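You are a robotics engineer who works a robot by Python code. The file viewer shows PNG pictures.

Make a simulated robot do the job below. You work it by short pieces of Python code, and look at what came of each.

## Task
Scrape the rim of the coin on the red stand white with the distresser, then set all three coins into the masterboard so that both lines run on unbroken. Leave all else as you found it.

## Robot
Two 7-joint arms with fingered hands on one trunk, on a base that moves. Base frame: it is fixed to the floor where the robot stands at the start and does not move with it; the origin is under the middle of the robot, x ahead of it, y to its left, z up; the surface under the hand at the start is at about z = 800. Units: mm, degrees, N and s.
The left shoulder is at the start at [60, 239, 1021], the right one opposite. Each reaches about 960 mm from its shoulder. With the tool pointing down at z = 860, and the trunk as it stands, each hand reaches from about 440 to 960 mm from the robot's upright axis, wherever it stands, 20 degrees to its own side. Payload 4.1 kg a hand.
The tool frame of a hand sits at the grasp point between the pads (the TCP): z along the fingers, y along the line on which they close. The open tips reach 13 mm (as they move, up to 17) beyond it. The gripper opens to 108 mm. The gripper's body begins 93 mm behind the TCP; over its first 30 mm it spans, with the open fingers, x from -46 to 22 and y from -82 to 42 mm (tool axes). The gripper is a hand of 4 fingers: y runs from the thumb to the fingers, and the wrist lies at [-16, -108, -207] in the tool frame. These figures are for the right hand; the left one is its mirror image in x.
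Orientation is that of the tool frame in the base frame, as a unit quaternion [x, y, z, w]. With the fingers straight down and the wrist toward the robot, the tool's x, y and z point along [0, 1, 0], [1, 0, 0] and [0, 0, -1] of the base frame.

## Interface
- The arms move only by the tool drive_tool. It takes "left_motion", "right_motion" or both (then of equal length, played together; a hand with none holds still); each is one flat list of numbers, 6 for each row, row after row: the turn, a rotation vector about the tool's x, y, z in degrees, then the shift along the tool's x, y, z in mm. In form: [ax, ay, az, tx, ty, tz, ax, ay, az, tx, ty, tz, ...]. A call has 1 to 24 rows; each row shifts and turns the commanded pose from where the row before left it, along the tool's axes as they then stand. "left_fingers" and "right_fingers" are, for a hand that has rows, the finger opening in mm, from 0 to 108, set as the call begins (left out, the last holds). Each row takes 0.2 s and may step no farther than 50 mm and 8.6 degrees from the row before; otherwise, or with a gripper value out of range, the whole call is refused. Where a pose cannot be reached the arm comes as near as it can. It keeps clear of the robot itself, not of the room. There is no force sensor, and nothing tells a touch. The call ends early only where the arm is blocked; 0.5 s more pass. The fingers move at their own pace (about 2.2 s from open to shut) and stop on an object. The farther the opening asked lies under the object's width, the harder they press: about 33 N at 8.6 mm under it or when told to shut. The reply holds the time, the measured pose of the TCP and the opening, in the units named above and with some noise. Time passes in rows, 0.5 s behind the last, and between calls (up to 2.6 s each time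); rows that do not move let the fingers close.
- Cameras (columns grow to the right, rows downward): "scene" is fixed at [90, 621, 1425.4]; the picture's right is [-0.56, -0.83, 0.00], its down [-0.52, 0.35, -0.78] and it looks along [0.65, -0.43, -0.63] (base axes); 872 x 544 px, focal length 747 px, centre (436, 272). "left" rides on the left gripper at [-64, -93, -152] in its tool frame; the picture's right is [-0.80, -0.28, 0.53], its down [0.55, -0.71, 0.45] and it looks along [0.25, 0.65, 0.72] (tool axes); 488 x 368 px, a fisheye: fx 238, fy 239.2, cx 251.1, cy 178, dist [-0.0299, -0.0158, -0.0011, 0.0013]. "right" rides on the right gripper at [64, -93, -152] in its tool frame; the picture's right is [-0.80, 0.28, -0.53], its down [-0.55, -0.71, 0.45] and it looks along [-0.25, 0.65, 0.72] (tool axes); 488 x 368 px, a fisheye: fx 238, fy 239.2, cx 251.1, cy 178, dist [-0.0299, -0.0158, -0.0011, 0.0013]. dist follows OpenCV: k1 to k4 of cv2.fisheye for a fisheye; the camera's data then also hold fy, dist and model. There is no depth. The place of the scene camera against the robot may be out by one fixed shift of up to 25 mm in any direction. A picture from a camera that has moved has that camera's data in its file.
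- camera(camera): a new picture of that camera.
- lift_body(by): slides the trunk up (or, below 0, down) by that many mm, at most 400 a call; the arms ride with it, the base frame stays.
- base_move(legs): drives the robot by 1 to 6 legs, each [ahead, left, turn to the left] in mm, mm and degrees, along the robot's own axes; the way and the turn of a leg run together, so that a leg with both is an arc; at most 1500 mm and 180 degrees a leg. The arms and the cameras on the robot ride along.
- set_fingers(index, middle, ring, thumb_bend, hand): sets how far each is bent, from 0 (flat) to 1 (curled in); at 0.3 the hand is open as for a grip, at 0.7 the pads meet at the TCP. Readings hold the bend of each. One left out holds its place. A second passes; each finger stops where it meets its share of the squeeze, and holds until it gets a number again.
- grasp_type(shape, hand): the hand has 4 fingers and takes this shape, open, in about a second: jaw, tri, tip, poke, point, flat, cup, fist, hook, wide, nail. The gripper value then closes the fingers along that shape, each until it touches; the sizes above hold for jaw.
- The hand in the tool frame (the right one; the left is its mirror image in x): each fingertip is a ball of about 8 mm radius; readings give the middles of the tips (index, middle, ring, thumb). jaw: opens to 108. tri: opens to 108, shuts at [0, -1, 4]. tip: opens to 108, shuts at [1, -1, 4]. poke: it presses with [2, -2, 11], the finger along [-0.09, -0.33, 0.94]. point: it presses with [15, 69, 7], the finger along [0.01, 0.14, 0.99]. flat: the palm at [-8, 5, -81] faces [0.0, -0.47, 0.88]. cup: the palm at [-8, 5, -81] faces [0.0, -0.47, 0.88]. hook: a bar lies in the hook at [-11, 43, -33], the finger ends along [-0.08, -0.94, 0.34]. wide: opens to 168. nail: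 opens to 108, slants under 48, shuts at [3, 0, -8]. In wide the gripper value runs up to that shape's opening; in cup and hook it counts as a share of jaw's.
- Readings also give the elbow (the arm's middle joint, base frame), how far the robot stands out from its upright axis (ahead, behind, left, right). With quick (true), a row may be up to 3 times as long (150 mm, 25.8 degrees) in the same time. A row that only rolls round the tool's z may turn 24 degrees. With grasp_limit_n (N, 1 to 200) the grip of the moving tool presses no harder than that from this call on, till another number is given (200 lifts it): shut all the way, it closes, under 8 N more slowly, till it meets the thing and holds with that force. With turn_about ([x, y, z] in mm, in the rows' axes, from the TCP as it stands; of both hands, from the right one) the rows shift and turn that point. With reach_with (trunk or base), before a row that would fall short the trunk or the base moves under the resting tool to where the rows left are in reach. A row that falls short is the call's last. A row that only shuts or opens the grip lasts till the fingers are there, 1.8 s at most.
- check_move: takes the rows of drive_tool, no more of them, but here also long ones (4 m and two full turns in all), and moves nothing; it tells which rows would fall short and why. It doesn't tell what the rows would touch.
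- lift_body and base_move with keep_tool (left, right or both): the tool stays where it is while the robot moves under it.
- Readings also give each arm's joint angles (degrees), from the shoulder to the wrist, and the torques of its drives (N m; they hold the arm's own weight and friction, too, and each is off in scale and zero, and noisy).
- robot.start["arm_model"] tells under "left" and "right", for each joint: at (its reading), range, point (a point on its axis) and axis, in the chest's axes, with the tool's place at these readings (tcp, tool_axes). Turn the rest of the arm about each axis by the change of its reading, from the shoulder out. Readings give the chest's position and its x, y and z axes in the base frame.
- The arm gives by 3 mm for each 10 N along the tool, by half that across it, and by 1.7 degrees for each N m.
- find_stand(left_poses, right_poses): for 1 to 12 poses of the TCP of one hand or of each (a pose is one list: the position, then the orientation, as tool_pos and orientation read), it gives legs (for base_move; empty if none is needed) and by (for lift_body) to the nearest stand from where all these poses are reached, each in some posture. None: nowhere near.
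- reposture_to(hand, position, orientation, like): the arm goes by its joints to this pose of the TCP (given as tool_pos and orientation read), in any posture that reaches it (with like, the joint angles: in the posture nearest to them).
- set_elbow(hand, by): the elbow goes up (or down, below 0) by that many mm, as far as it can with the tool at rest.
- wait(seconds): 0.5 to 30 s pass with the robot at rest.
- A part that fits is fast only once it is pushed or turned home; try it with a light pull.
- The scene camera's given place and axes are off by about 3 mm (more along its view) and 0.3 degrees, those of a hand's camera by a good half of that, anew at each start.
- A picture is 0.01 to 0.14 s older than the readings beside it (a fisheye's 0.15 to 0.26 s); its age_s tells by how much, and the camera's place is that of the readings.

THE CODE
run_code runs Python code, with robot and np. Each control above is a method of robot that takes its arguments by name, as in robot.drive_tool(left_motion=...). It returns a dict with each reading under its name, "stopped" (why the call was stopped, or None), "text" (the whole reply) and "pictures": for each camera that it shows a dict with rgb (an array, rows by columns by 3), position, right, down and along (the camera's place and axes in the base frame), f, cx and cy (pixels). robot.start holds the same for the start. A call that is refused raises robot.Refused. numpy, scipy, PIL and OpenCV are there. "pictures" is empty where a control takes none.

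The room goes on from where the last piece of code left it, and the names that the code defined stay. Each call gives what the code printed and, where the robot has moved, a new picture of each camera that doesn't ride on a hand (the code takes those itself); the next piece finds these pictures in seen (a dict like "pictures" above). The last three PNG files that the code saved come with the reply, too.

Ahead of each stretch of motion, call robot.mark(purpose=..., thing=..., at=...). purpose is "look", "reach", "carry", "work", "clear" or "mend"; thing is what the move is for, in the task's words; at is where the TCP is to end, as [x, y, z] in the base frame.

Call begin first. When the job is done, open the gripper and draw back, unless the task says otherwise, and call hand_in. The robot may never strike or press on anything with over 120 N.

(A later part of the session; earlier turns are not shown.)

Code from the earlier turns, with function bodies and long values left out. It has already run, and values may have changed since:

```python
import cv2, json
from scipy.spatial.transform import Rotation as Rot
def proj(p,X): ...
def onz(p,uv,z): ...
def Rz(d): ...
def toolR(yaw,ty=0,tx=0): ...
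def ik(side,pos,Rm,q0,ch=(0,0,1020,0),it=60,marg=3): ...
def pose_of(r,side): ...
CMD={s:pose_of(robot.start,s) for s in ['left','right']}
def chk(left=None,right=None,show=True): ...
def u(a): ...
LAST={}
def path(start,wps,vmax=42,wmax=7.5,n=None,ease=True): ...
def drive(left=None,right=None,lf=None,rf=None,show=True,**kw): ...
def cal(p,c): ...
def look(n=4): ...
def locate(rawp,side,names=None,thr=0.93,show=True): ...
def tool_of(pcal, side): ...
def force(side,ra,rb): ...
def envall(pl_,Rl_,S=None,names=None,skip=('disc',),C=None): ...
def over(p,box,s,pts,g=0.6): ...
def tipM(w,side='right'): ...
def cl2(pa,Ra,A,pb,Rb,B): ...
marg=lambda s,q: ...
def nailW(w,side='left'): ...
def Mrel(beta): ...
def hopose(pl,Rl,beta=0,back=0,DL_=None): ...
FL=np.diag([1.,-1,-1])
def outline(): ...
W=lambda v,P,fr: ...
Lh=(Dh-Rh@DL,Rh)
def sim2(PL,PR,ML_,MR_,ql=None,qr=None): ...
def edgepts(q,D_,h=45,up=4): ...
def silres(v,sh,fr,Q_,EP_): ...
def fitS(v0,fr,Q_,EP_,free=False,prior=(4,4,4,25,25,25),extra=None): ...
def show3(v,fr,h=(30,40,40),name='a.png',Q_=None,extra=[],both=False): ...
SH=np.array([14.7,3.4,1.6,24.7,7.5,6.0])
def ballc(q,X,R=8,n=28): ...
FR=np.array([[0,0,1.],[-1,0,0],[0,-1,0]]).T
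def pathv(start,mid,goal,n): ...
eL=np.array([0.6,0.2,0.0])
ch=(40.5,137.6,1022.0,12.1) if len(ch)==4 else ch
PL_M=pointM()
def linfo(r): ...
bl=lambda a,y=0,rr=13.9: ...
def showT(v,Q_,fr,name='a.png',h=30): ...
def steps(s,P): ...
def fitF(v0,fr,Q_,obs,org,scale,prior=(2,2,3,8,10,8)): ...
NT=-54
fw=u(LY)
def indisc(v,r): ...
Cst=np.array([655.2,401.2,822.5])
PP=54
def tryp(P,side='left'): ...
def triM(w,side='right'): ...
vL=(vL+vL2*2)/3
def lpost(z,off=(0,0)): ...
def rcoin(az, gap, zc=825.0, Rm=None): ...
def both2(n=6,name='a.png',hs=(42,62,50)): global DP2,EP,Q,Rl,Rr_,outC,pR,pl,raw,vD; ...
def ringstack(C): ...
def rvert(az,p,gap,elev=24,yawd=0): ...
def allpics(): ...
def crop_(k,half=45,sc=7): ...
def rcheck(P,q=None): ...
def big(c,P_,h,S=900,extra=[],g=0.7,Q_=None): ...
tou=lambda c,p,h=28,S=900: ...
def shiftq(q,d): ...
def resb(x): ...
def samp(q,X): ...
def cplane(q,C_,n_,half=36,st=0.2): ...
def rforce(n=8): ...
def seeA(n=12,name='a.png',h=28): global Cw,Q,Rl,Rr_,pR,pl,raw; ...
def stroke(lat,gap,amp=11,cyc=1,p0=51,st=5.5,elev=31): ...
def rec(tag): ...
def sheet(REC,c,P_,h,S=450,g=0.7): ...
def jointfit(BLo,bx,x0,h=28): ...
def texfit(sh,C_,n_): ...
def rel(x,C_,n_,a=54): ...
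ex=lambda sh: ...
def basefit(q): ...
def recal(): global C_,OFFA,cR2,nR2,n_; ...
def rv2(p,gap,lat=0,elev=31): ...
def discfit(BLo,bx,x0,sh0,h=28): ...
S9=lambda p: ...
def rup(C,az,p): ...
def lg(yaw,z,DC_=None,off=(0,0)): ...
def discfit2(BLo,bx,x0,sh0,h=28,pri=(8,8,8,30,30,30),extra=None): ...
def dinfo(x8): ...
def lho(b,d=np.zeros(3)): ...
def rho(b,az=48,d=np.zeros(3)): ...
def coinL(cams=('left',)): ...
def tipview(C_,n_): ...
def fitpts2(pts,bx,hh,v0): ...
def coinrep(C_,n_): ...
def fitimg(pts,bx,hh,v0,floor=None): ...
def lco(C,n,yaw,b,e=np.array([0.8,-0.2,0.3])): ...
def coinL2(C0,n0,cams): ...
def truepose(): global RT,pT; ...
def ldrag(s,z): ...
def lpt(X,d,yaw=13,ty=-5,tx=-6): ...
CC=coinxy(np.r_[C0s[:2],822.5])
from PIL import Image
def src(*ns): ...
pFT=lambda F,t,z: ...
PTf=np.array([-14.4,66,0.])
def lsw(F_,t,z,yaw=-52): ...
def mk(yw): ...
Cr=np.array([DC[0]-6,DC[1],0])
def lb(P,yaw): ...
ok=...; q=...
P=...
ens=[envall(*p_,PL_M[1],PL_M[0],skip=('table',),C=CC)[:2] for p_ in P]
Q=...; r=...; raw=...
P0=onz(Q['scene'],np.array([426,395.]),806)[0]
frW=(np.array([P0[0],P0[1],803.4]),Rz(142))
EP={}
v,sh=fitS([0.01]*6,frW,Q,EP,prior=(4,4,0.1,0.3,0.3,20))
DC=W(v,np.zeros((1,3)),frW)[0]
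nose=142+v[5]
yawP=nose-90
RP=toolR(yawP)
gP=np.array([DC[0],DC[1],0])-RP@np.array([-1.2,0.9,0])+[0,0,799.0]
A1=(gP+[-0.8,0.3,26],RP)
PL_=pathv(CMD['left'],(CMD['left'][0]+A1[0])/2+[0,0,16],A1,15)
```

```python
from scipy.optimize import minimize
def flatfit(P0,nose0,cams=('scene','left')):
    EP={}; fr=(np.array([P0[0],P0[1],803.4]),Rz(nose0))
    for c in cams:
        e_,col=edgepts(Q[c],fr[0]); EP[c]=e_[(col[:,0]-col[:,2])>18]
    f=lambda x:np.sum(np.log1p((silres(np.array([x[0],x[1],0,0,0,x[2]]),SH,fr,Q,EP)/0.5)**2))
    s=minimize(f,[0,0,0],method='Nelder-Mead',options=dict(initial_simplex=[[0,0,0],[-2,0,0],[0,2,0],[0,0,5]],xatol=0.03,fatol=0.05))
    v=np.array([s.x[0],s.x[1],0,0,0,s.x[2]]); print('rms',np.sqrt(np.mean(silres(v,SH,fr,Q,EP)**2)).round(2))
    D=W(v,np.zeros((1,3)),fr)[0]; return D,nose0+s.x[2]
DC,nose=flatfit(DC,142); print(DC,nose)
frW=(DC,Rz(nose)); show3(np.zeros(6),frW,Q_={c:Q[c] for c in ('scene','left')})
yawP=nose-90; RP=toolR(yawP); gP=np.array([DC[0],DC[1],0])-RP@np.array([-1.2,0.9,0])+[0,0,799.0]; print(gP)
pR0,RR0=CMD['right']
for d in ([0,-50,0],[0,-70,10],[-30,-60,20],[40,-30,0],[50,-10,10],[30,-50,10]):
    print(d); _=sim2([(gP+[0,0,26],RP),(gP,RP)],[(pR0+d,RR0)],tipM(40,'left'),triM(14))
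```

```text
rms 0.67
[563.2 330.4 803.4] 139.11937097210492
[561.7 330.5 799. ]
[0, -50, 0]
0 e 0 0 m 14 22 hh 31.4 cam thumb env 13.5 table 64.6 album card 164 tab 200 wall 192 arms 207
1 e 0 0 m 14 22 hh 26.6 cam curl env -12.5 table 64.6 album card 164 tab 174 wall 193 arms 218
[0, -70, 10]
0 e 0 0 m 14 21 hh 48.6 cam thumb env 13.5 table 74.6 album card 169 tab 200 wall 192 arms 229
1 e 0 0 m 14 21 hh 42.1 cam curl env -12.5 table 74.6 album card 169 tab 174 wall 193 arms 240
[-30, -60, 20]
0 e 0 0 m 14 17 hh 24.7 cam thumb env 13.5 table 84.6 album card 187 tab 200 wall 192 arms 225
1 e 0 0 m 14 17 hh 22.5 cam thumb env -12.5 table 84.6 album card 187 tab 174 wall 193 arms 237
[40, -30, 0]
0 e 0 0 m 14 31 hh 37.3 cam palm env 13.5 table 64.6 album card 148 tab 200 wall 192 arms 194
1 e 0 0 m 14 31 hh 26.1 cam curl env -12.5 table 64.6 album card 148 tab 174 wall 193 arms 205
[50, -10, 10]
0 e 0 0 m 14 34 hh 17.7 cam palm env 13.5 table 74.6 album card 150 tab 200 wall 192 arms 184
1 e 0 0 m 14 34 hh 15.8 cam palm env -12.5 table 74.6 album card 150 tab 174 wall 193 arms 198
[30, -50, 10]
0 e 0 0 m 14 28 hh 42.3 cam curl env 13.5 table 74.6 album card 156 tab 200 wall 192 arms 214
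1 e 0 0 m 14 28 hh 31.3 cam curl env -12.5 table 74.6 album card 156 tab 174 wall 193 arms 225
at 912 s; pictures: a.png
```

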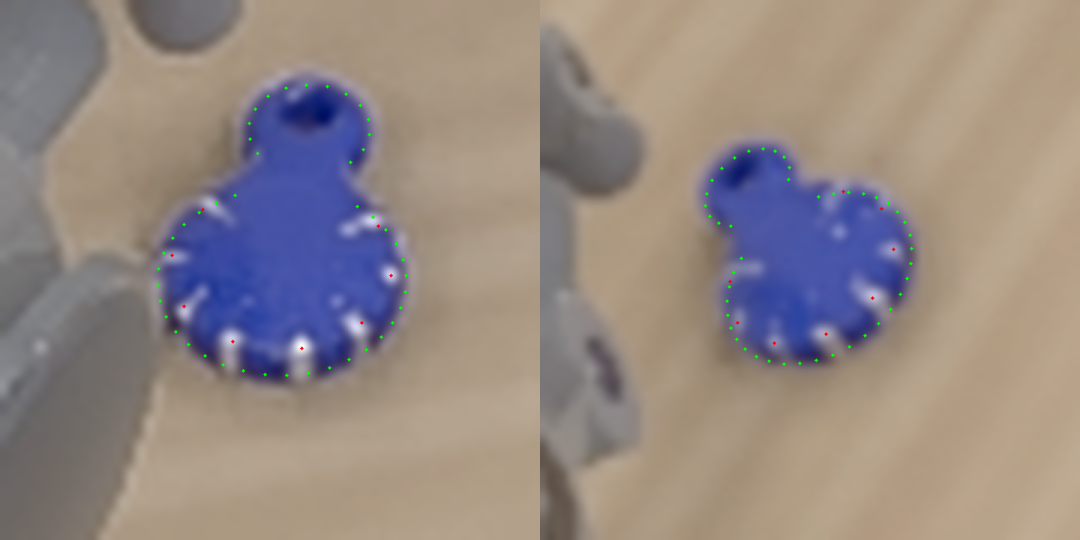

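```python
A1=(gP+[-0.8,0.3,26],RP)
PL_=pathv(CMD['left'],(CMD['left'][0]+A1[0])/2+[0,0,28],A1,15)
PR_=path(CMD['right'],[(pR0+[20,-55,10],RR0)],n=7)
_=sim2(PL_[6::2],[PR_[-1]],tipM(108,'left'),triM(108)); print(tryp(PL_+[(gP,RP)]))
robot.mark(purpose='reach',thing='distresser',at=gP.round(1).tolist())
r=drive(left=PL_[:7],right=PR_,show=False)
r=robot.grasp_type(shape='nail',hand='left'); LAST['r']=r
r=drive(left=PL_[7:],lf=40)
raw,Q=look(3); Q['left']=locate(raw['left'],'left')
pT,RT=tool_of(Q['left'],'left'); eLp=pT-CMD['left'][0]; print(pT,eLp)
DC2,nose2=flatfit(DC,nose,('left',)); print(DC2,nose2,'disc in left frame',RT.T@(DC2-pT))
tp=np.array([pT+RT@np.array(r['left_fingertips'][i]) for i in (0,3)])
BX=show3(np.zeros(6),(DC2,Rz(nose2)),extra=[(tp,(255,255,0))])
```

```text
0 e 0 0 m 5 26 hh 165.0 palm thumb env 30.9 coinR 38.3 album card 160 tab 253 wall 125 arms 348
1 e 0 0 m 5 26 hh 141.2 cam curl env 25.6 coinR 38.3 album card 160 tab 254 wall 140 arms 308
2 e 0 0 m 7 26 hh 100.6 cam curl env 19.4 coinR 38.3 album card 160 tab 250 wall 162 arms 268
3 e 0 0 m 10 26 hh 62.0 cam curl env 15.7 plank 38.3 album card 160 tab 208 wall 187 arms 233
4 e 0 0 m 13 26 hh 43.0 cam curl env 6.5 album 38.3 album card 160 tab 200 wall 201 arms 217
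every row is in reach
t 917.2 stopped None chest [40.4, 135.7, 1017.2]
left [562.7 331.  826.3] err [1.8 0.2 1.3] rot [-0.1  0.  -0.1] w 39.4 tips [[-1.8, 27.5, -6.9], [10.1, -3.5, -50.3], [27.6, -7.7, -58.9], [0.6, -28.3, -9.4]] bend [0.62, 0.93, 0.95, 0.29] 
   q [101.0, 44.6, -96.6, 130.9, 69.6, -95.5, 144.6] tau [21.24, 6.32, 10.45, -1.51, -1.21, -0.64, 0.08]
left n 3 rms 2.18 corr [ 0.1  1.9 -1.  -0.1  0.  -0.4]
[561.8 329.  826.4] [ 1.  -1.8  1.4]
rms 0.58
[562.3 331.8 803.4] 139.28679553266255 disc in left frame [ 1.6  2.5 23. ]
at 917 s; pictures: scene, a.png
```

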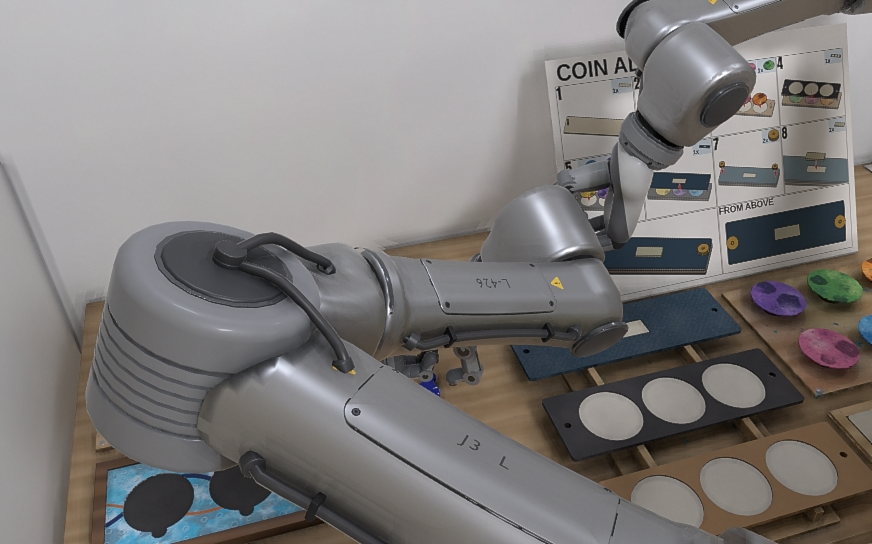

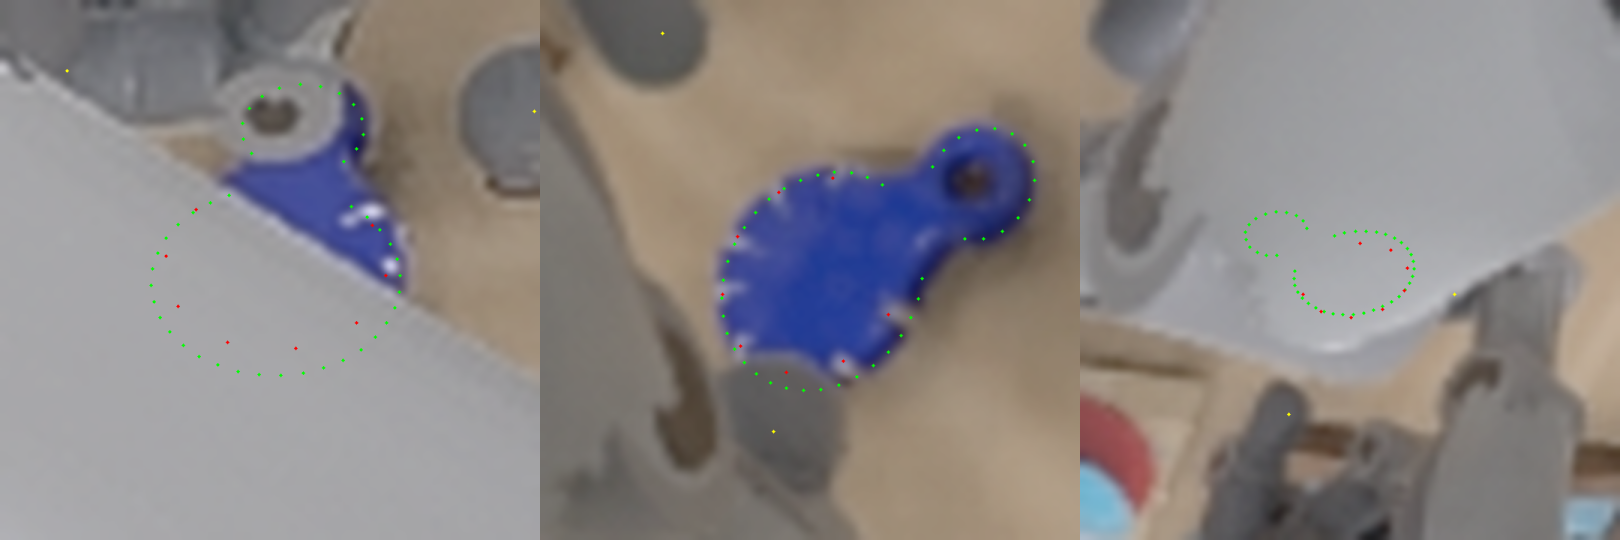

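```python
Q['left']=cal(raw['left'],'left'); pT,RT=tool_of(Q['left'],'left'); D3,_=flatfit(DC,nose,('left',)); print('by readings cam',RT.T@(D3-pT),pT)
r0=LAST['r']
g=CMD['left'][0]+0.9*RP[:,0]; g[2]=799.2
r=drive(left=[(g+[0,0,15],RP),(g+[0,0,6],RP),(g+[0,0,2],RP),(g,RP)]); print(force('left',r0,r))
raw,Q=look(4); pT,RT=tool_of(Q['left'],'left'); D3,n3=flatfit(DC,nose,('left',)); print('by readings cam',RT.T@(D3-pT),pT,n3,'world',RT.T@(DC-pT))
tp=np.array([pT+RT@np.array(r['left_fingertips'][i]) for i in (0,3)])
BX=show3(np.zeros(6),(D3,Rz(n3)),extra=[(tp,(255,255,0))])
```

```text
rms 0.56
by readings cam [ 1.7  2.7 23.5] [564.  330.4 826.9]
t 918.3 stopped None chest [40.4, 135.7, 1017.2]
left [562.6 332.1 801.2] err [2.4 0.7 2. ] rot [-0.1  0.  -0.1] w 39.8 tips [[-0.8, 26.2, -8.1], [10.1, -3.5, -50.3], [27.6, -7.7, -58.9], [0.6, -28.3, -9.4]] bend [0.62, 0.93, 0.95, 0.29] 
   q [98.4, 43.5, -98.3, 130.5, 66.3, -95.1, 145.9] tau [20.67, 6.21, 9.88, -0.78, -1.06, -0.66, 0.12]
[-0.5  0.2 -0.5]
rms 0.29
by readings cam [ 0.6 -1.  -2.1] [563.3 332.1 801.3] 140.61104023896849 world [-1.  -1.4 -2.1]
at 918 s; pictures: scene, a.png
```

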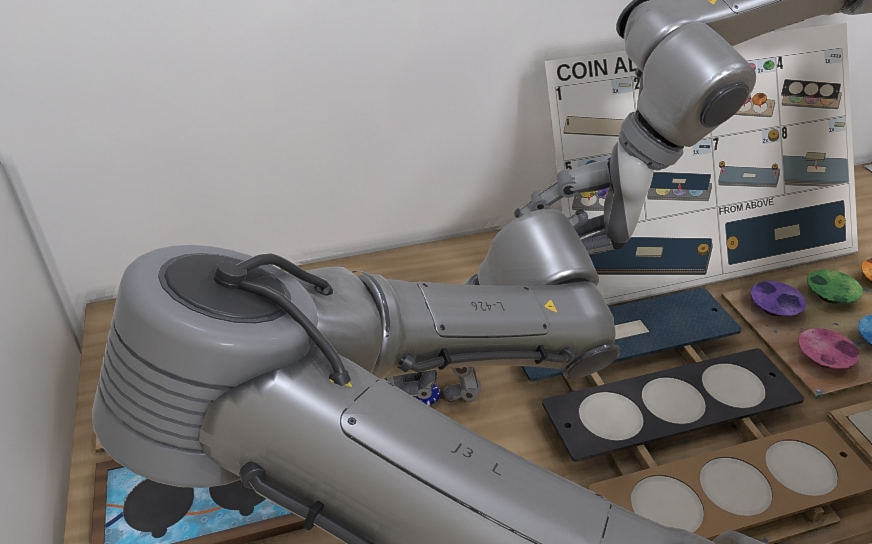

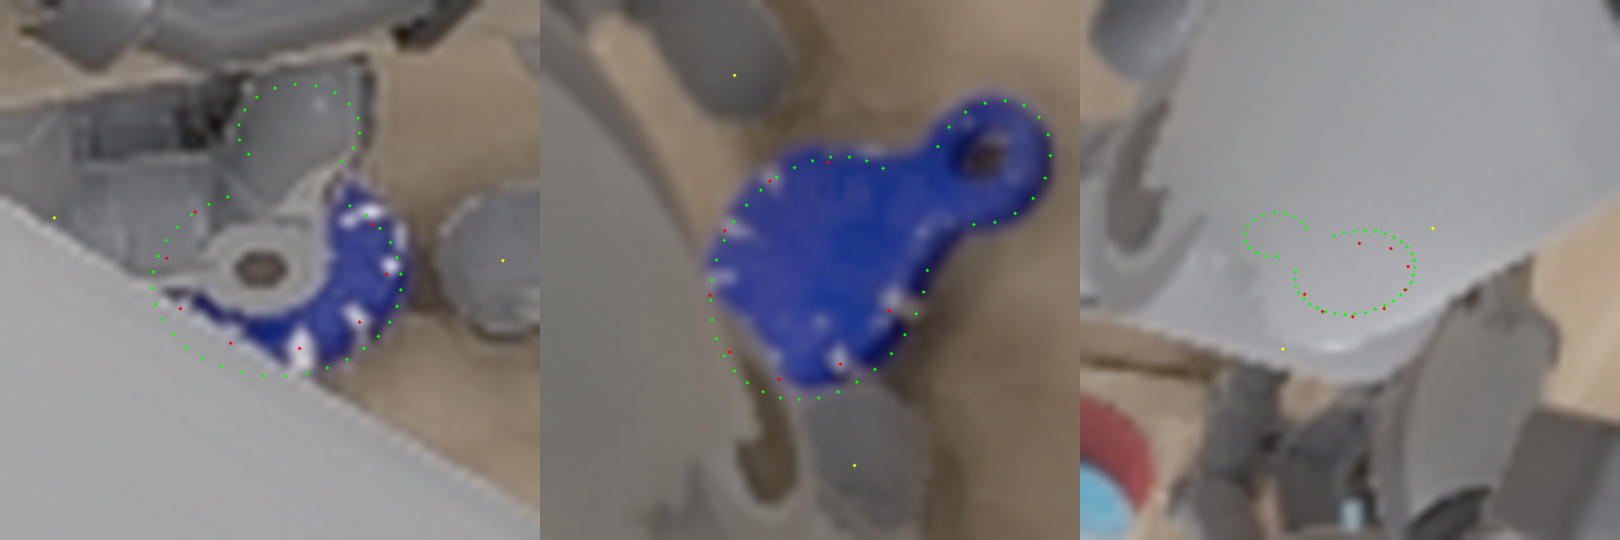

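```python
g=g+0.5*RP[:,0]-0.6*RP[:,1]+[0,0,-0.8]
r=drive(left=[(g,RP)]*6,lf=0,grasp_limit_n=5); 
if 22<r['left_gripper_width']<30:
    robot.mark(purpose='carry',thing='distresser',at=Lh[0].round(1).tolist())
    r=drive(left=[(g+[0,0,dz],RP) for dz in (4,11,19,27)])
raw,Q=look(4); pT,RT=tool_of(Q['left'],'left'); fr=(pT,RT@FL); print(vL); BX=show3(vL,fr)
```

```text
t 919.9 stopped None chest [40.3, 135.6, 1017.2]
left [561.7 331.1 800.2] err [ 2.3 -0.2  1.8] rot [-0.1 -0.1 -0.1] w 28.4 tips [[-2.6, 21.2, -8.1], [10.3, -4.4, -59.1], [26.9, -6.8, -66.6], [0.0, -20.8, -8.3]] bend [0.69, 0.98, 1.0, 0.3] 
   q [98.3, 43.5, -98.4, 130.7, 66.1, -95.2, 146.1] tau [20.4, 6.01, 9.97, -0.36, -0.7, -0.37, 0.02]
t 921.3 stopped None chest [40.6, 135.2, 1019.5]
left [560.5 331.7 825.9] err [1.1 0.4 0.5] rot [-0.1  0.  -0.1] w 28.1 tips [[-2.6, 21.2, -8.1], [10.7, -3.2, -61.5], [26.7, -6.1, -69.0], [0.0, -20.8, -8.3]] bend [0.69, 0.99, 1.0, 0.3] 
   q [100.7, 44.7, -96.8, 131.3, 69.2, -95.5, 145.0] tau [22.06, 6.06, 10.47, -1.64, -1.17, -0.79, 0.1]
[ -3.6  -1.3  -2.4   5.5  -3.7 158.9]
at 921 s; pictures: scene, a.png
```

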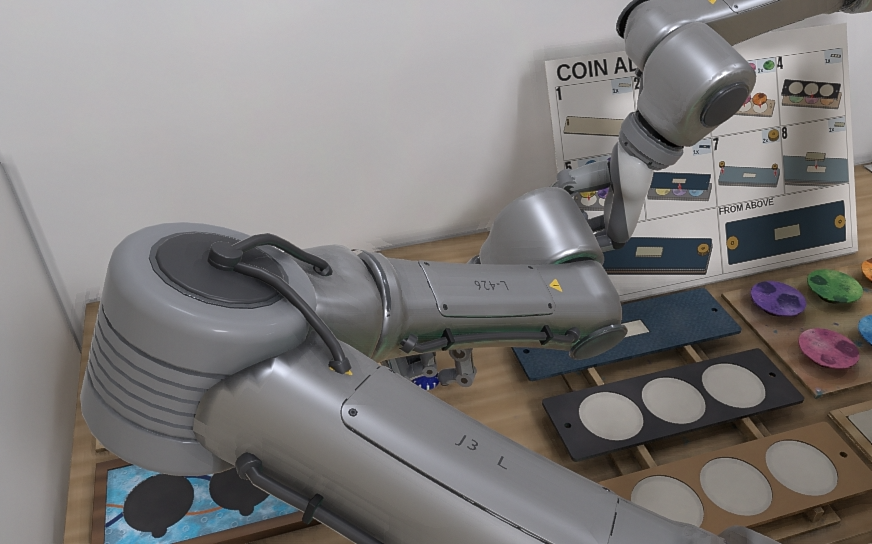

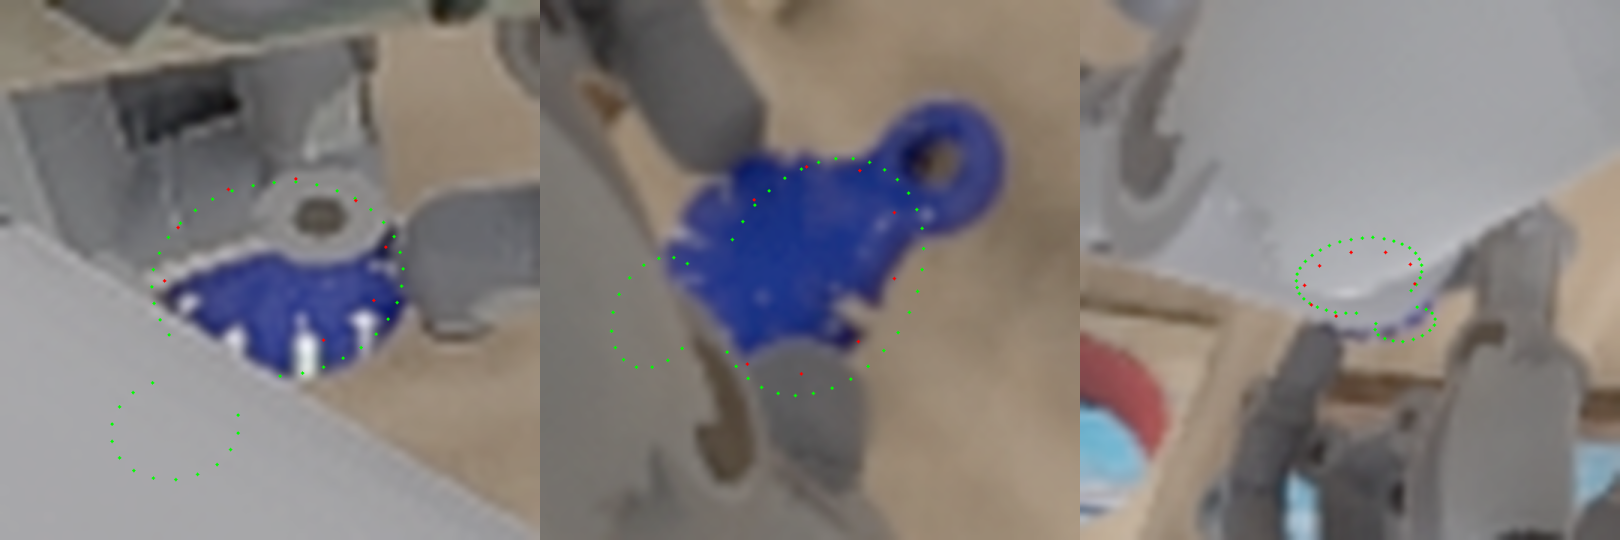

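```python
DL=np.array([-1.2,0.5,-7.5]); DR=np.array([3.5,-1,5.0])
def hop(back,DL_=None): 
    Rr=Lh[1]@Mrel(0); return Lh[0]+Lh[1]@(DL if DL_ is None else DL_)-Rr@(DR+[0,0,back]),Rr
n=14
PLh=path(CMD['left'],[Lh],n=n); PRh=[CMD['right']]*3+path(CMD['right'],[hop(48)],n=n-3)
print(steps('left',PLh),steps('right',PRh))
_=sim2(PLh,PRh,nailW(28),tipM(20)); c=chk(PLh,PRh)
```

```text
(np.float64(5.8), np.float64(5.6)) (np.float64(5.2), np.float64(16.9))
0 e 0 0 m 12 26 hh 50.6 cam curl env 27.7 table 73.5 album card 158 tab 202 wall 197 arms 223
1 e 0 0 m 10 26 hh 64.2 cam curl env 31.2 table 73.5 album card 158 tab 204 wall 186 arms 236
2 e 0 0 m 8 26 hh 82.8 cam curl env 35.9 table 73.5 album card 158 tab 238 wall 171 arms 255
3 e 0 0 m 6 26 hh 97.9 cam curl env 40.7 table 73.4 album card 159 tab 238 wall 157 arms 270
4 e 0 0 m 5 27 hh 105.6 cam flange env 44.3 plank 72.9 album card 159 tab 237 wall 143 arms 279
5 e 0 0 m 5 29 hh 108.9 cam flange env 47.5 coinR 72.2 album card 161 tab 234 wall 131 arms 285
6 e 0 0 m 5 31 hh 113.0 cam flange env 50.3 coinR 71.6 album card 163 tab 230 wall 122 arms 290
7 e 0 0 m 6 32 hh 113.8 thumb thumb env 53.7 coinR 71.1 album card 166 tab 225 wall 114 arms 294
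8 e 0 0 m 7 34 hh 97.9 thumb thumb env 57.1 coinR 70.7 album card 169 tab 218 wall 107 arms 298
9 e 0 0 m 9 37 hh 81.6 index thumb env 57.8 coinR 70.4 album card 173 tab 211 wall 103 arms 301
10 e 0 0 m 12 39 hh 65.9 index thumb env 59.1 coinR 70.2 album card 177 tab 203 wall 100 arms 303
11 e 0 0 m 15 41 hh 52.2 index thumb env 61.3 coinR 72.0 album card 182 tab 194 wall 97 arms 305
12 e 0 0 m 18 43 hh 42.9 thumb thumb env 62.7 coinR 75.2 album card 186 tab 187 wall 96 arms 305
13 e 0 0 m 19 44 hh 38.6 thumb thumb env 63.4 coinR 77.0 album card 188 tab 183 wall 96 arms 305
every row is in reach
left fingertips at the last pose, as now bent (base frame): [[614.0, 350.0, 895.0], [583.0, 395.0, 916.0], [582.0, 413.0, 910.0], [574.0, 352.0, 882.0]]
right fingertips at the last pose, as now bent (base frame): [[590.0, 306.0, 912.0], [571.0, 305.0, 906.0], [538.0, 275.0, 959.0], [574.0, 326.0, 930.0]]
at 921 s; pictures: scene
```

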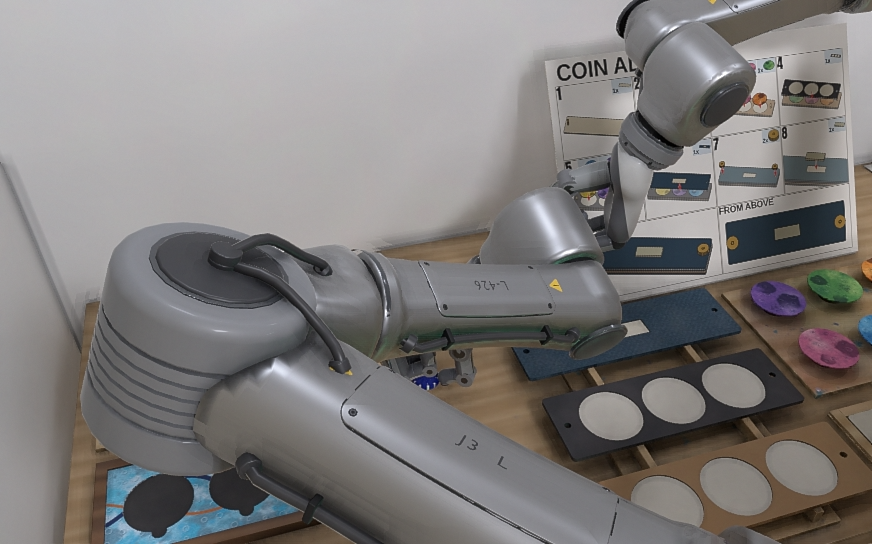

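```python
print(cl2(*CMD['left'],nailW(28),*CMD['right'],tipM(108)))
r=robot.grasp_type(shape='tip',hand='right'); LAST['r']=r
r=drive(PLh,PRh,rf=20)
raw,Q=look(5)
for c in ('left','right'): Q[c]=locate(raw[c],c)
pT,RT=tool_of(Q['left'],'left'); pTR,RTR=tool_of(Q['right'],'right'); fr=(pT,RT@FL); print(pT-CMD['left'][0],pTR-CMD['right'][0])
vL=np.array([-1.2,-0.5,7.5,0.5,0.5,0.5])
Dw=W(vL,np.zeros((1,3)),fr)[0]; EP={}
for c in ('scene','left','right'):
    e_,col=edgepts(Q[c],Dw); EP[c]=e_[(col[:,0]-col[:,2])>18]
vL,_=fitS(vL,fr,Q,EP); BX=show3(vL,fr,both=True)
```

```text
(np.float64(44.0), 'cam', 'curl')
t 926.5 stopped None chest [39.5, 136.7, 1018.6]
left [596.8 346.1 881.5] err [ 2.3 -0.3  0.1] rot [-0.4 -0.1 -0.2] w 28.1 tips [[-2.6, 21.2, -8.1], [10.7, -3.2, -61.5], [27.2, -5.2, -68.5], [0.0, -20.8, -8.3]] bend [0.7, 0.99, 1.0, 0.3] 
   q [65.1, 74.6, -80.8, 125.9, 6.7, -16.8, 124.7] tau [19.03, 8.96, 11.66, 0.69, -0.38, 0.05, 0.03]
right [575.9 312.7 920.9] err [-4.   0.7 -0.4] rot [-0.   0.2  0.2] w 20.7 tips [[-0.3, 17.2, 3.8], [-9.1, -4.2, -50.1], [-27.0, -8.2, -59.7], [-0.7, -19.0, 3.2]] bend [0.63, 0.93, 0.95, 0.62] 
   q [109.4, 41.6, -88.3, 100.6, -83.8, 70.6, 2.2] tau [28.27, 5.53, 6.1, -2.72, 0.46, -0.27, -0.04]
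left n 5 rms 0.12 corr [-0.3  1.   0.6 -0.1 -0.1 -0.1]
right n 4 rms 0.14 corr [0.6 0.6 1.8 0.1 0.  0.1]
[ 1.3 -0.1  0. ] [-5.7  1.1 -1.4]
v [-0.2 -0.3  3.3 -0.2  0.7 -0.2] sd [0.1 0.1 0.1 0.9 0.3 0.3] shape [14.7  3.4  1.6 24.7  7.5  6. ] rms 0.33 150
at 926 s; pictures: scene, a.png
```

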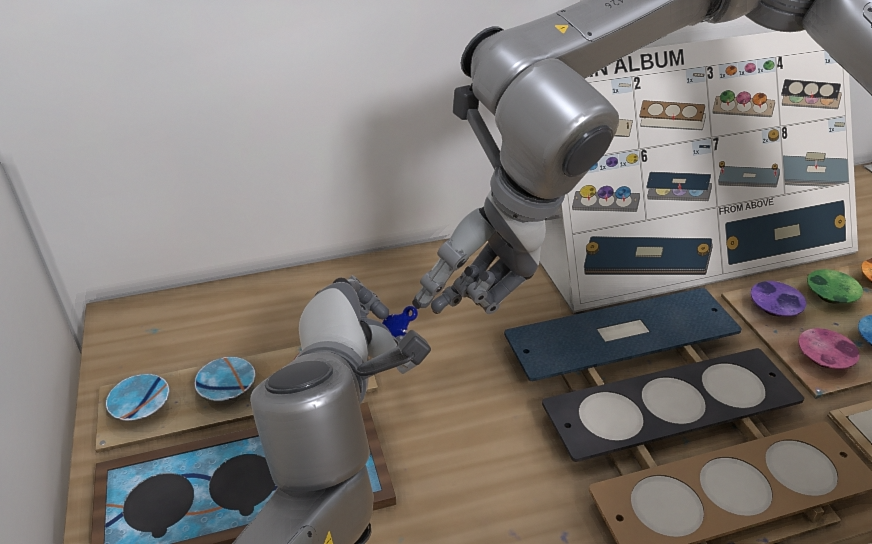

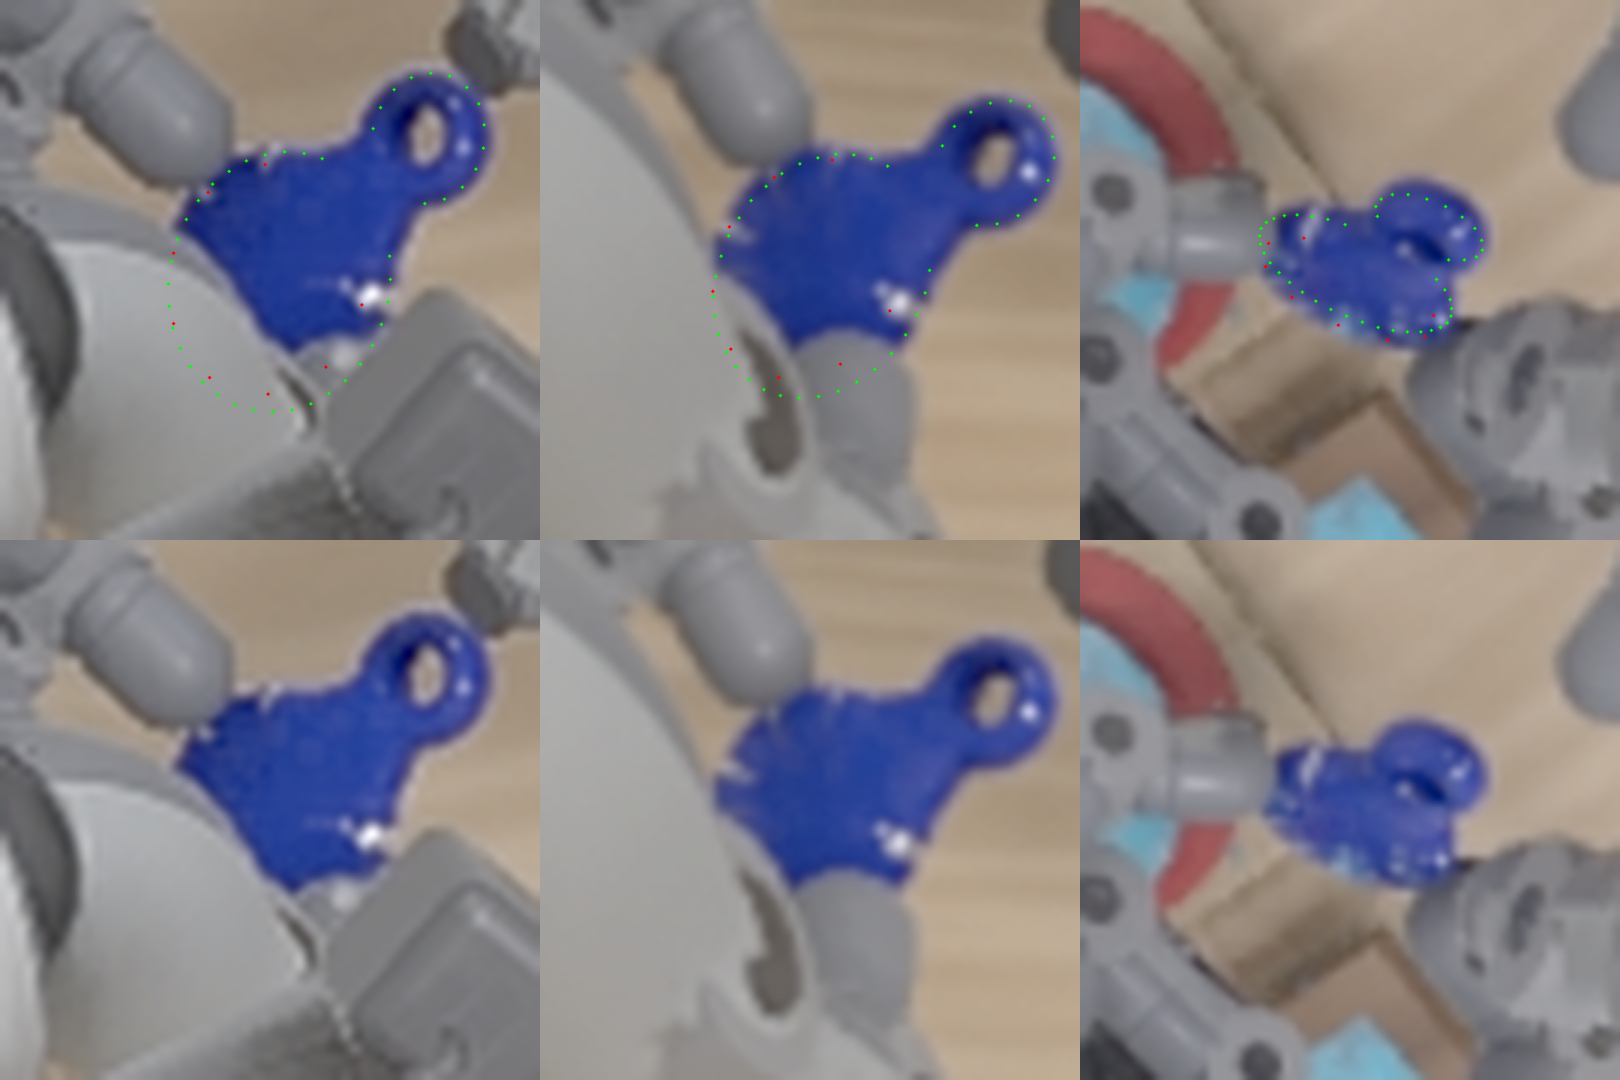

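```python
Rd_=fr[1]@Rot.from_rotvec(np.radians(vL[3:])).as_matrix(); Dw=fr[0]+fr[1]@vL[:3]
Rr=np.stack([np.cross(-Rd_[:,2],Rd_[:,0]),-Rd_[:,2],Rd_[:,0]],1)
DR=np.array([2.3,-0.8,5.2]); eRh=pTR-CMD['right'][0]
goal=(Dw-Rr@DR-eRh,Rr)
PR_=path(CMD['right'],[(goal[0]-36*Rr[:,2],Rr),goal],vmax=14)
print([cl2(pT,RT,nailW(28),a+eRh,b,tipM(20)) for a,b in PR_[-3:]])
robot.mark(purpose='reach',thing='distresser, taken over by the right hand',at=goal[0].round(1).tolist())
r=drive(right=PR_)
raw,Q=look(5)
for c in ('left','right'): Q[c]=locate(raw[c],c)
pT,RT=tool_of(Q['left'],'left'); pTR,RTR=tool_of(Q['right'],'right'); fr=(pT,RT@FL)
Dw=W(vL,np.zeros((1,3)),fr)[0]; print('disc in right frame',RTR.T@(Dw-pTR))
pr0,Rr0=pose_of(r,'right'); pl0,Rl0=pose_of(r,'left'); print('by readings',Rr0.T@(W(vL,np.zeros((1,3)),(pl0,Rl0@FL))[0]-pr0))
tf=np.array(r['right_fingertips']); ims=[]
for c,hh_ in (('scene',30),('left',40),('right',40)):
    uv=proj(Q[c],Dw)[0].astype(int); box=(uv[0]-hh_+8,uv[1]-hh_-5,uv[0]+hh_+8,uv[1]+hh_-5); ex_=[(W(vL,outline(),fr),(0,255,0))]
    for i,rad in ((0,6.8),(3,8)): ex_.append((ballc(Q[c],pTR+RTR@tf[i],rad),(255,255,0)))
    ims.append(cv2.resize(over(Q[c],box,720//(2*hh_),ex_),(600,600),interpolation=cv2.INTER_AREA))
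Image.fromarray(np.hstack(ims)).save('a.png')
```

```text
[(np.float64(11.6), 'thumb', 'thumb'), (np.float64(6.7), 'curl', 'thumb'), (np.float64(3.3), 'curl', 'thumb')]
t 928.2 stopped None chest [39.6, 136.9, 1018.6]
right [593.4 343.6 889.1] err [-4.7  0.5  1.4] rot [-0.2  0.   0.6] w 20.7 tips [[-0.3, 17.2, 3.8], [-9.1, -4.2, -50.1], [-27.0, -8.2, -59.7], [-0.7, -19.0, 3.2]] bend [0.63, 0.93, 0.95, 0.62] 
   q [107.3, 35.6, -89.8, 93.9, -86.2, 69.7, 1.0] tau [29.54, 4.94, 6.64, -2.55, 0.57, -0.08, 0.0]
left n 5 rms 0.14 corr [-0.2  1.1  0.9 -0.  -0.1 -0.1]
right n 3 rms 0.23 corr [-2.   0.8  0.2 -0.2  0.3  0. ]
disc in right frame [0.  0.4 6.4]
by readings [1.7 0.7 7.3]
at 928 s; pictures: scene, a.png
```

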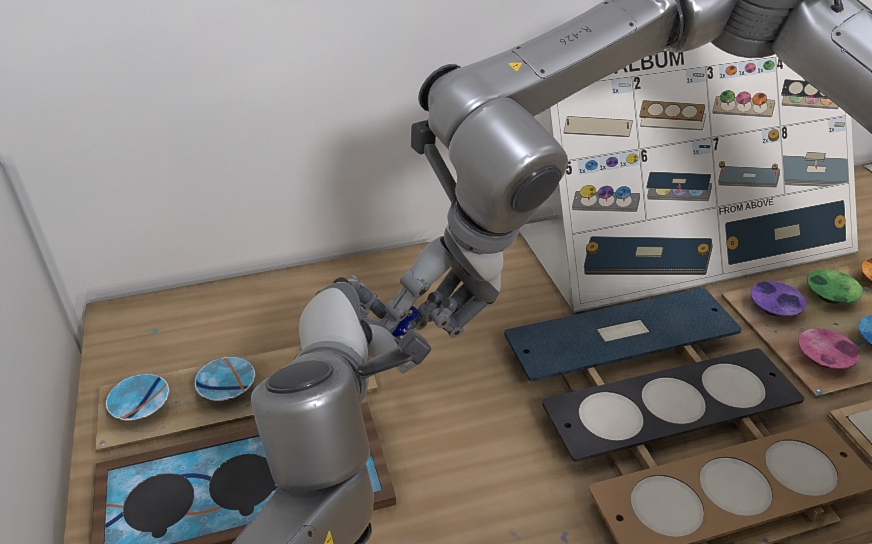

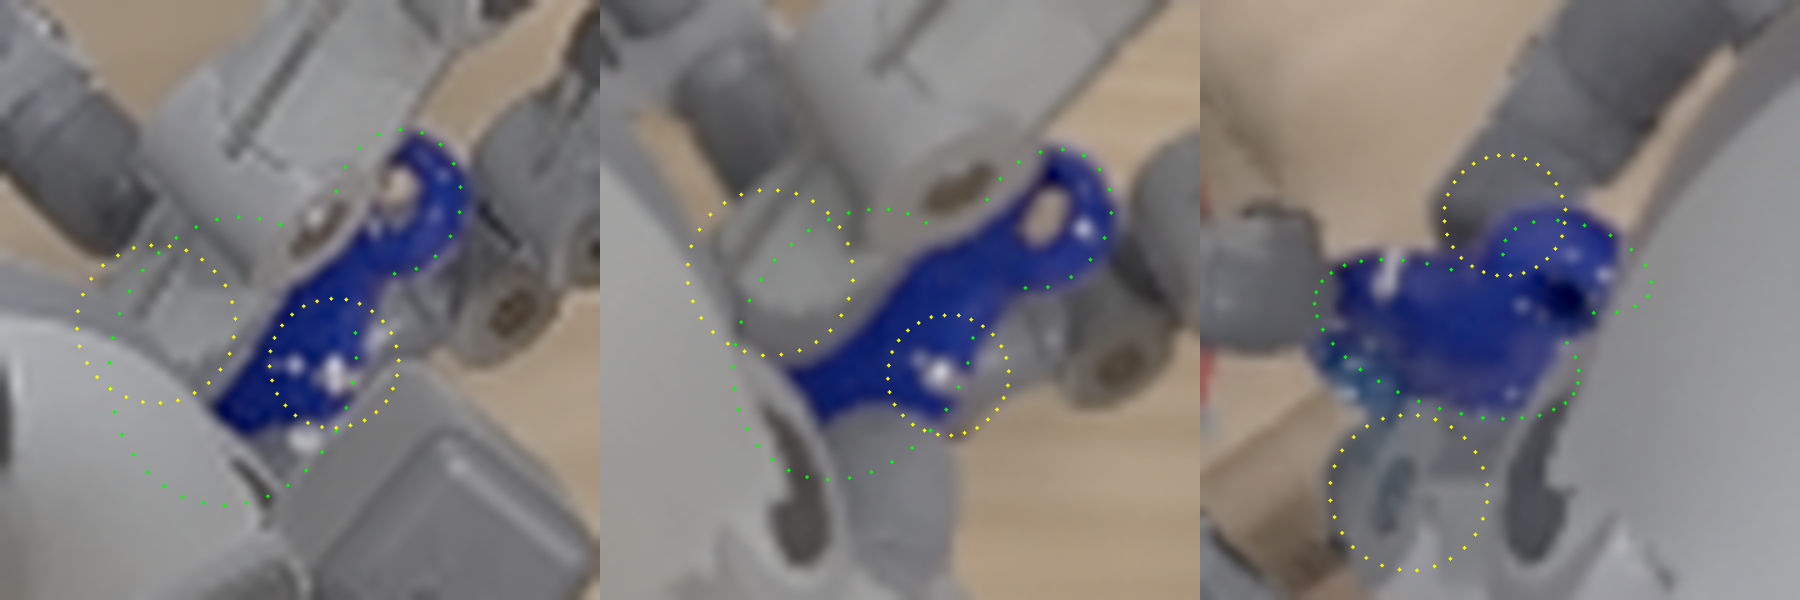

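```python
p_,R_=CMD['right']; g_=(p_+R_@np.array([0.0,1.0,1.7]),R_)
r=drive(right=[g_]*7,rf=0,grasp_limit_n=14)
if 2<r['right_gripper_width']<8:
    r=drive(left=[CMD['left']]*2,lf=46,show=False)
    B1=(g_[0]-40*R_[:,2],R_)
    r=drive(right=path(CMD['right'],[B1],vmax=20),grasp_limit_n=31)
raw,Q=look(6)
p,Rm=pose_of(r,'right'); frR=(p,Rm@FR); vR=np.array([5.5,-2.3,3.5,0,0,0.])
showT(vR,Q,frR,'a.png')
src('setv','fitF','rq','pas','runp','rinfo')
```

```text
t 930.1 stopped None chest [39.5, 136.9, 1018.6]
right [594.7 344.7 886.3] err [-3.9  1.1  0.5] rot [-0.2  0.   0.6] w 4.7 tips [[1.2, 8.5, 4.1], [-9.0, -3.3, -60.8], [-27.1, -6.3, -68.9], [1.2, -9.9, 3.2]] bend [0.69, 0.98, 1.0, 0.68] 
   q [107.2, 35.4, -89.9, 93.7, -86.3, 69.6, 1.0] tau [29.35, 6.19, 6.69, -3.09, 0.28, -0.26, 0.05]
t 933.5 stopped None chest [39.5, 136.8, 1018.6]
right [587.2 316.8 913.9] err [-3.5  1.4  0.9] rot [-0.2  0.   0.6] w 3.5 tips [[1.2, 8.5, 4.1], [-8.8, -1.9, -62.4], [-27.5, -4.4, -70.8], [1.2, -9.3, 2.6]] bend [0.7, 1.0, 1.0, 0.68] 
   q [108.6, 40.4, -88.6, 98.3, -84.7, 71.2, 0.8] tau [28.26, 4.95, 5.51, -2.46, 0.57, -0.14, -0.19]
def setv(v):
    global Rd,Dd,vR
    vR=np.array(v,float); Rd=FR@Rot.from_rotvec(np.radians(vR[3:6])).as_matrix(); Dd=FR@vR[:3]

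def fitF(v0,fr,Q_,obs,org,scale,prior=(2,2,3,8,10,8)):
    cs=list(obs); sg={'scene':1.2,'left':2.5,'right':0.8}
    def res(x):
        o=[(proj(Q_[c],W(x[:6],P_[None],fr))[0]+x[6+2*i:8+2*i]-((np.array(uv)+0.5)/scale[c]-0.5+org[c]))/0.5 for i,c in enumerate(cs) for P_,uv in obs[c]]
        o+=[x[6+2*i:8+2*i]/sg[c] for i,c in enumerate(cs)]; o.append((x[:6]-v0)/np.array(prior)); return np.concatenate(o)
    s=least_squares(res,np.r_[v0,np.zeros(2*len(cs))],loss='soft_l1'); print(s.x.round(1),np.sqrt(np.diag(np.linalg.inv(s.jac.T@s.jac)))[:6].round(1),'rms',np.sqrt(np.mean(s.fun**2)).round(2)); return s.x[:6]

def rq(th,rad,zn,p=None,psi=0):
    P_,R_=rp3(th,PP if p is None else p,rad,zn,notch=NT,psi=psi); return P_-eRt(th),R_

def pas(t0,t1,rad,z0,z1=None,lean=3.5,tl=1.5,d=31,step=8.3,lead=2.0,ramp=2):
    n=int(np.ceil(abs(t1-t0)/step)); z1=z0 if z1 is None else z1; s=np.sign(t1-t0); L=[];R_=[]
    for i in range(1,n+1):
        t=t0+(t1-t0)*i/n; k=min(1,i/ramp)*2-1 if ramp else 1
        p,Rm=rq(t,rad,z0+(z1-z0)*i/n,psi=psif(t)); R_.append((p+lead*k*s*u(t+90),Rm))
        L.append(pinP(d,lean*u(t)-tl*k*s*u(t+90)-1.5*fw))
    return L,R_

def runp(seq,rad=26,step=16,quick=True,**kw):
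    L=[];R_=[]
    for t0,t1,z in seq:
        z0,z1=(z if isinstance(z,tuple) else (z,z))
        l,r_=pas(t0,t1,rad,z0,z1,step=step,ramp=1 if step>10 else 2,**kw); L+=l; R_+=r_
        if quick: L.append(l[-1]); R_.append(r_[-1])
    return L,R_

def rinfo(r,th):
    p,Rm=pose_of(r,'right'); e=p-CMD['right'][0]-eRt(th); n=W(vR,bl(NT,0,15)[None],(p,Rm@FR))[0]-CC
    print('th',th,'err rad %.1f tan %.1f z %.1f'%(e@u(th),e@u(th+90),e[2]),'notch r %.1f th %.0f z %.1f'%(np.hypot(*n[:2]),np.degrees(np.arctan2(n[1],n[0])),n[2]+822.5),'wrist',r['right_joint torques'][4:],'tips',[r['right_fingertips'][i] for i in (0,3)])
at 933 s; pictures: scene, a.png
```

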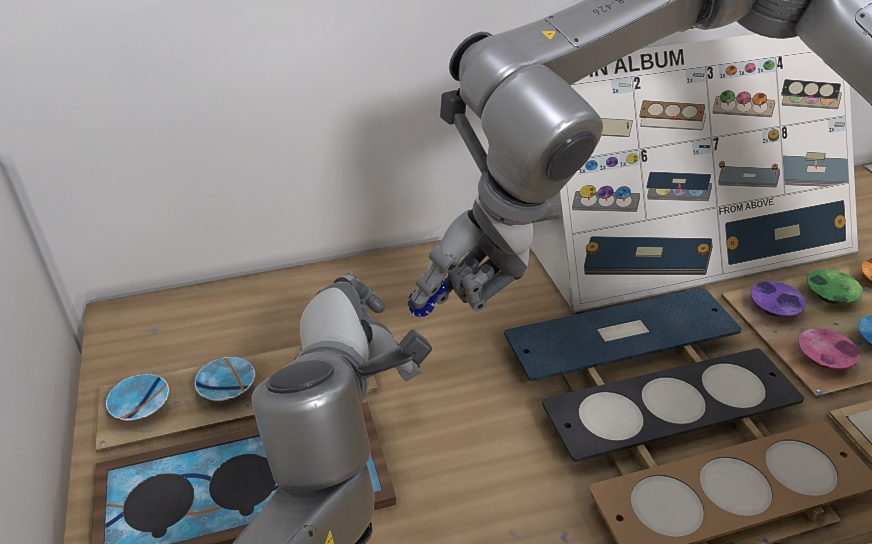

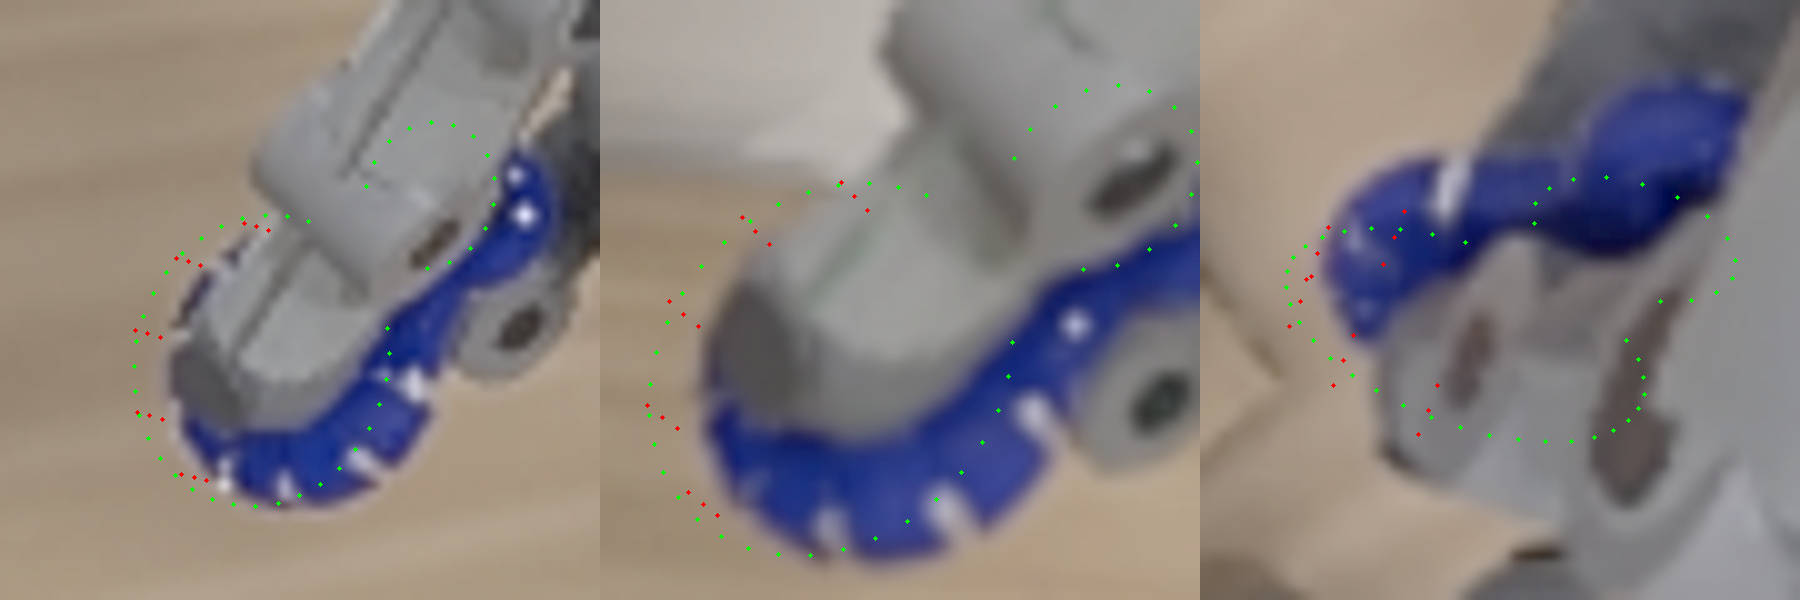

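```python
raw,Q=look(14); r=LAST['r']; p,Rm=pose_of(r,'right'); frR=(p,Rm@FR)
Pc=W(vR,np.array([[-8,0,0.]]),frR)[0]
org={c:proj(Q[c],Pc)[0].astype(int)-30 for c in Q}; scale={c:10 for c in Q}
obs={'scene':[(bl(18,2),(224,475)),(bl(54,2),(286,488)),(bl(90,1.5),(362,461)),(bl(126,1.5),(412,384))],
     'left':[(bl(54,1.5),(232,525)),(bl(90,1),(345,508)),(bl(126,1),(433,412))],
     'right':[(bl(-126,-2.6),(258,160)),(bl(-126,2.6),(244,212)),(bl(-90,0.5),(152,240))]}
v=fitF(np.array([4,-1,-0.5,0,0,0.]),frR,Q,obs,org,scale,prior=(3,3,2,8,8,8)); print(indisc(v,r)); vN1=v.copy(); showT(v,Q,frR,'a.png')
D_=W(v,np.zeros((1,3)),frR)[0]
Image.fromarray(np.hstack([big(c,D_,h,900,g=0.6)[0] for c,h in (('scene',20),('left',28))])).save('b.png')
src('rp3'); print(NT,PP,Cst,fw,eL)
```

```text
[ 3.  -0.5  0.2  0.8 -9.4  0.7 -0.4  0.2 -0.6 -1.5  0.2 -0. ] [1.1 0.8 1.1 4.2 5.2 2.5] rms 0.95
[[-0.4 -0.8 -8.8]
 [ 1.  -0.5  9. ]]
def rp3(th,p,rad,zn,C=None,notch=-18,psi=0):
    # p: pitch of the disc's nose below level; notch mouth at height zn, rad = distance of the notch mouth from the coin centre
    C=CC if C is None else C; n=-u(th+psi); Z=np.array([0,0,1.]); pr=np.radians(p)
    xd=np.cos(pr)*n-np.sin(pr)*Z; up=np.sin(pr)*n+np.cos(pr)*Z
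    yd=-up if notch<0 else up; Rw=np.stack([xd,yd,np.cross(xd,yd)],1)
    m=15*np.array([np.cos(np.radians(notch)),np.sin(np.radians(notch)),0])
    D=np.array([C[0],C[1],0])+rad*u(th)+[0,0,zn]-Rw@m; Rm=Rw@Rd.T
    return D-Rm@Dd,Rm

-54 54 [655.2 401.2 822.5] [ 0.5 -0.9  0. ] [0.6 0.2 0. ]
at 933 s; pictures: a.png, b.png
```

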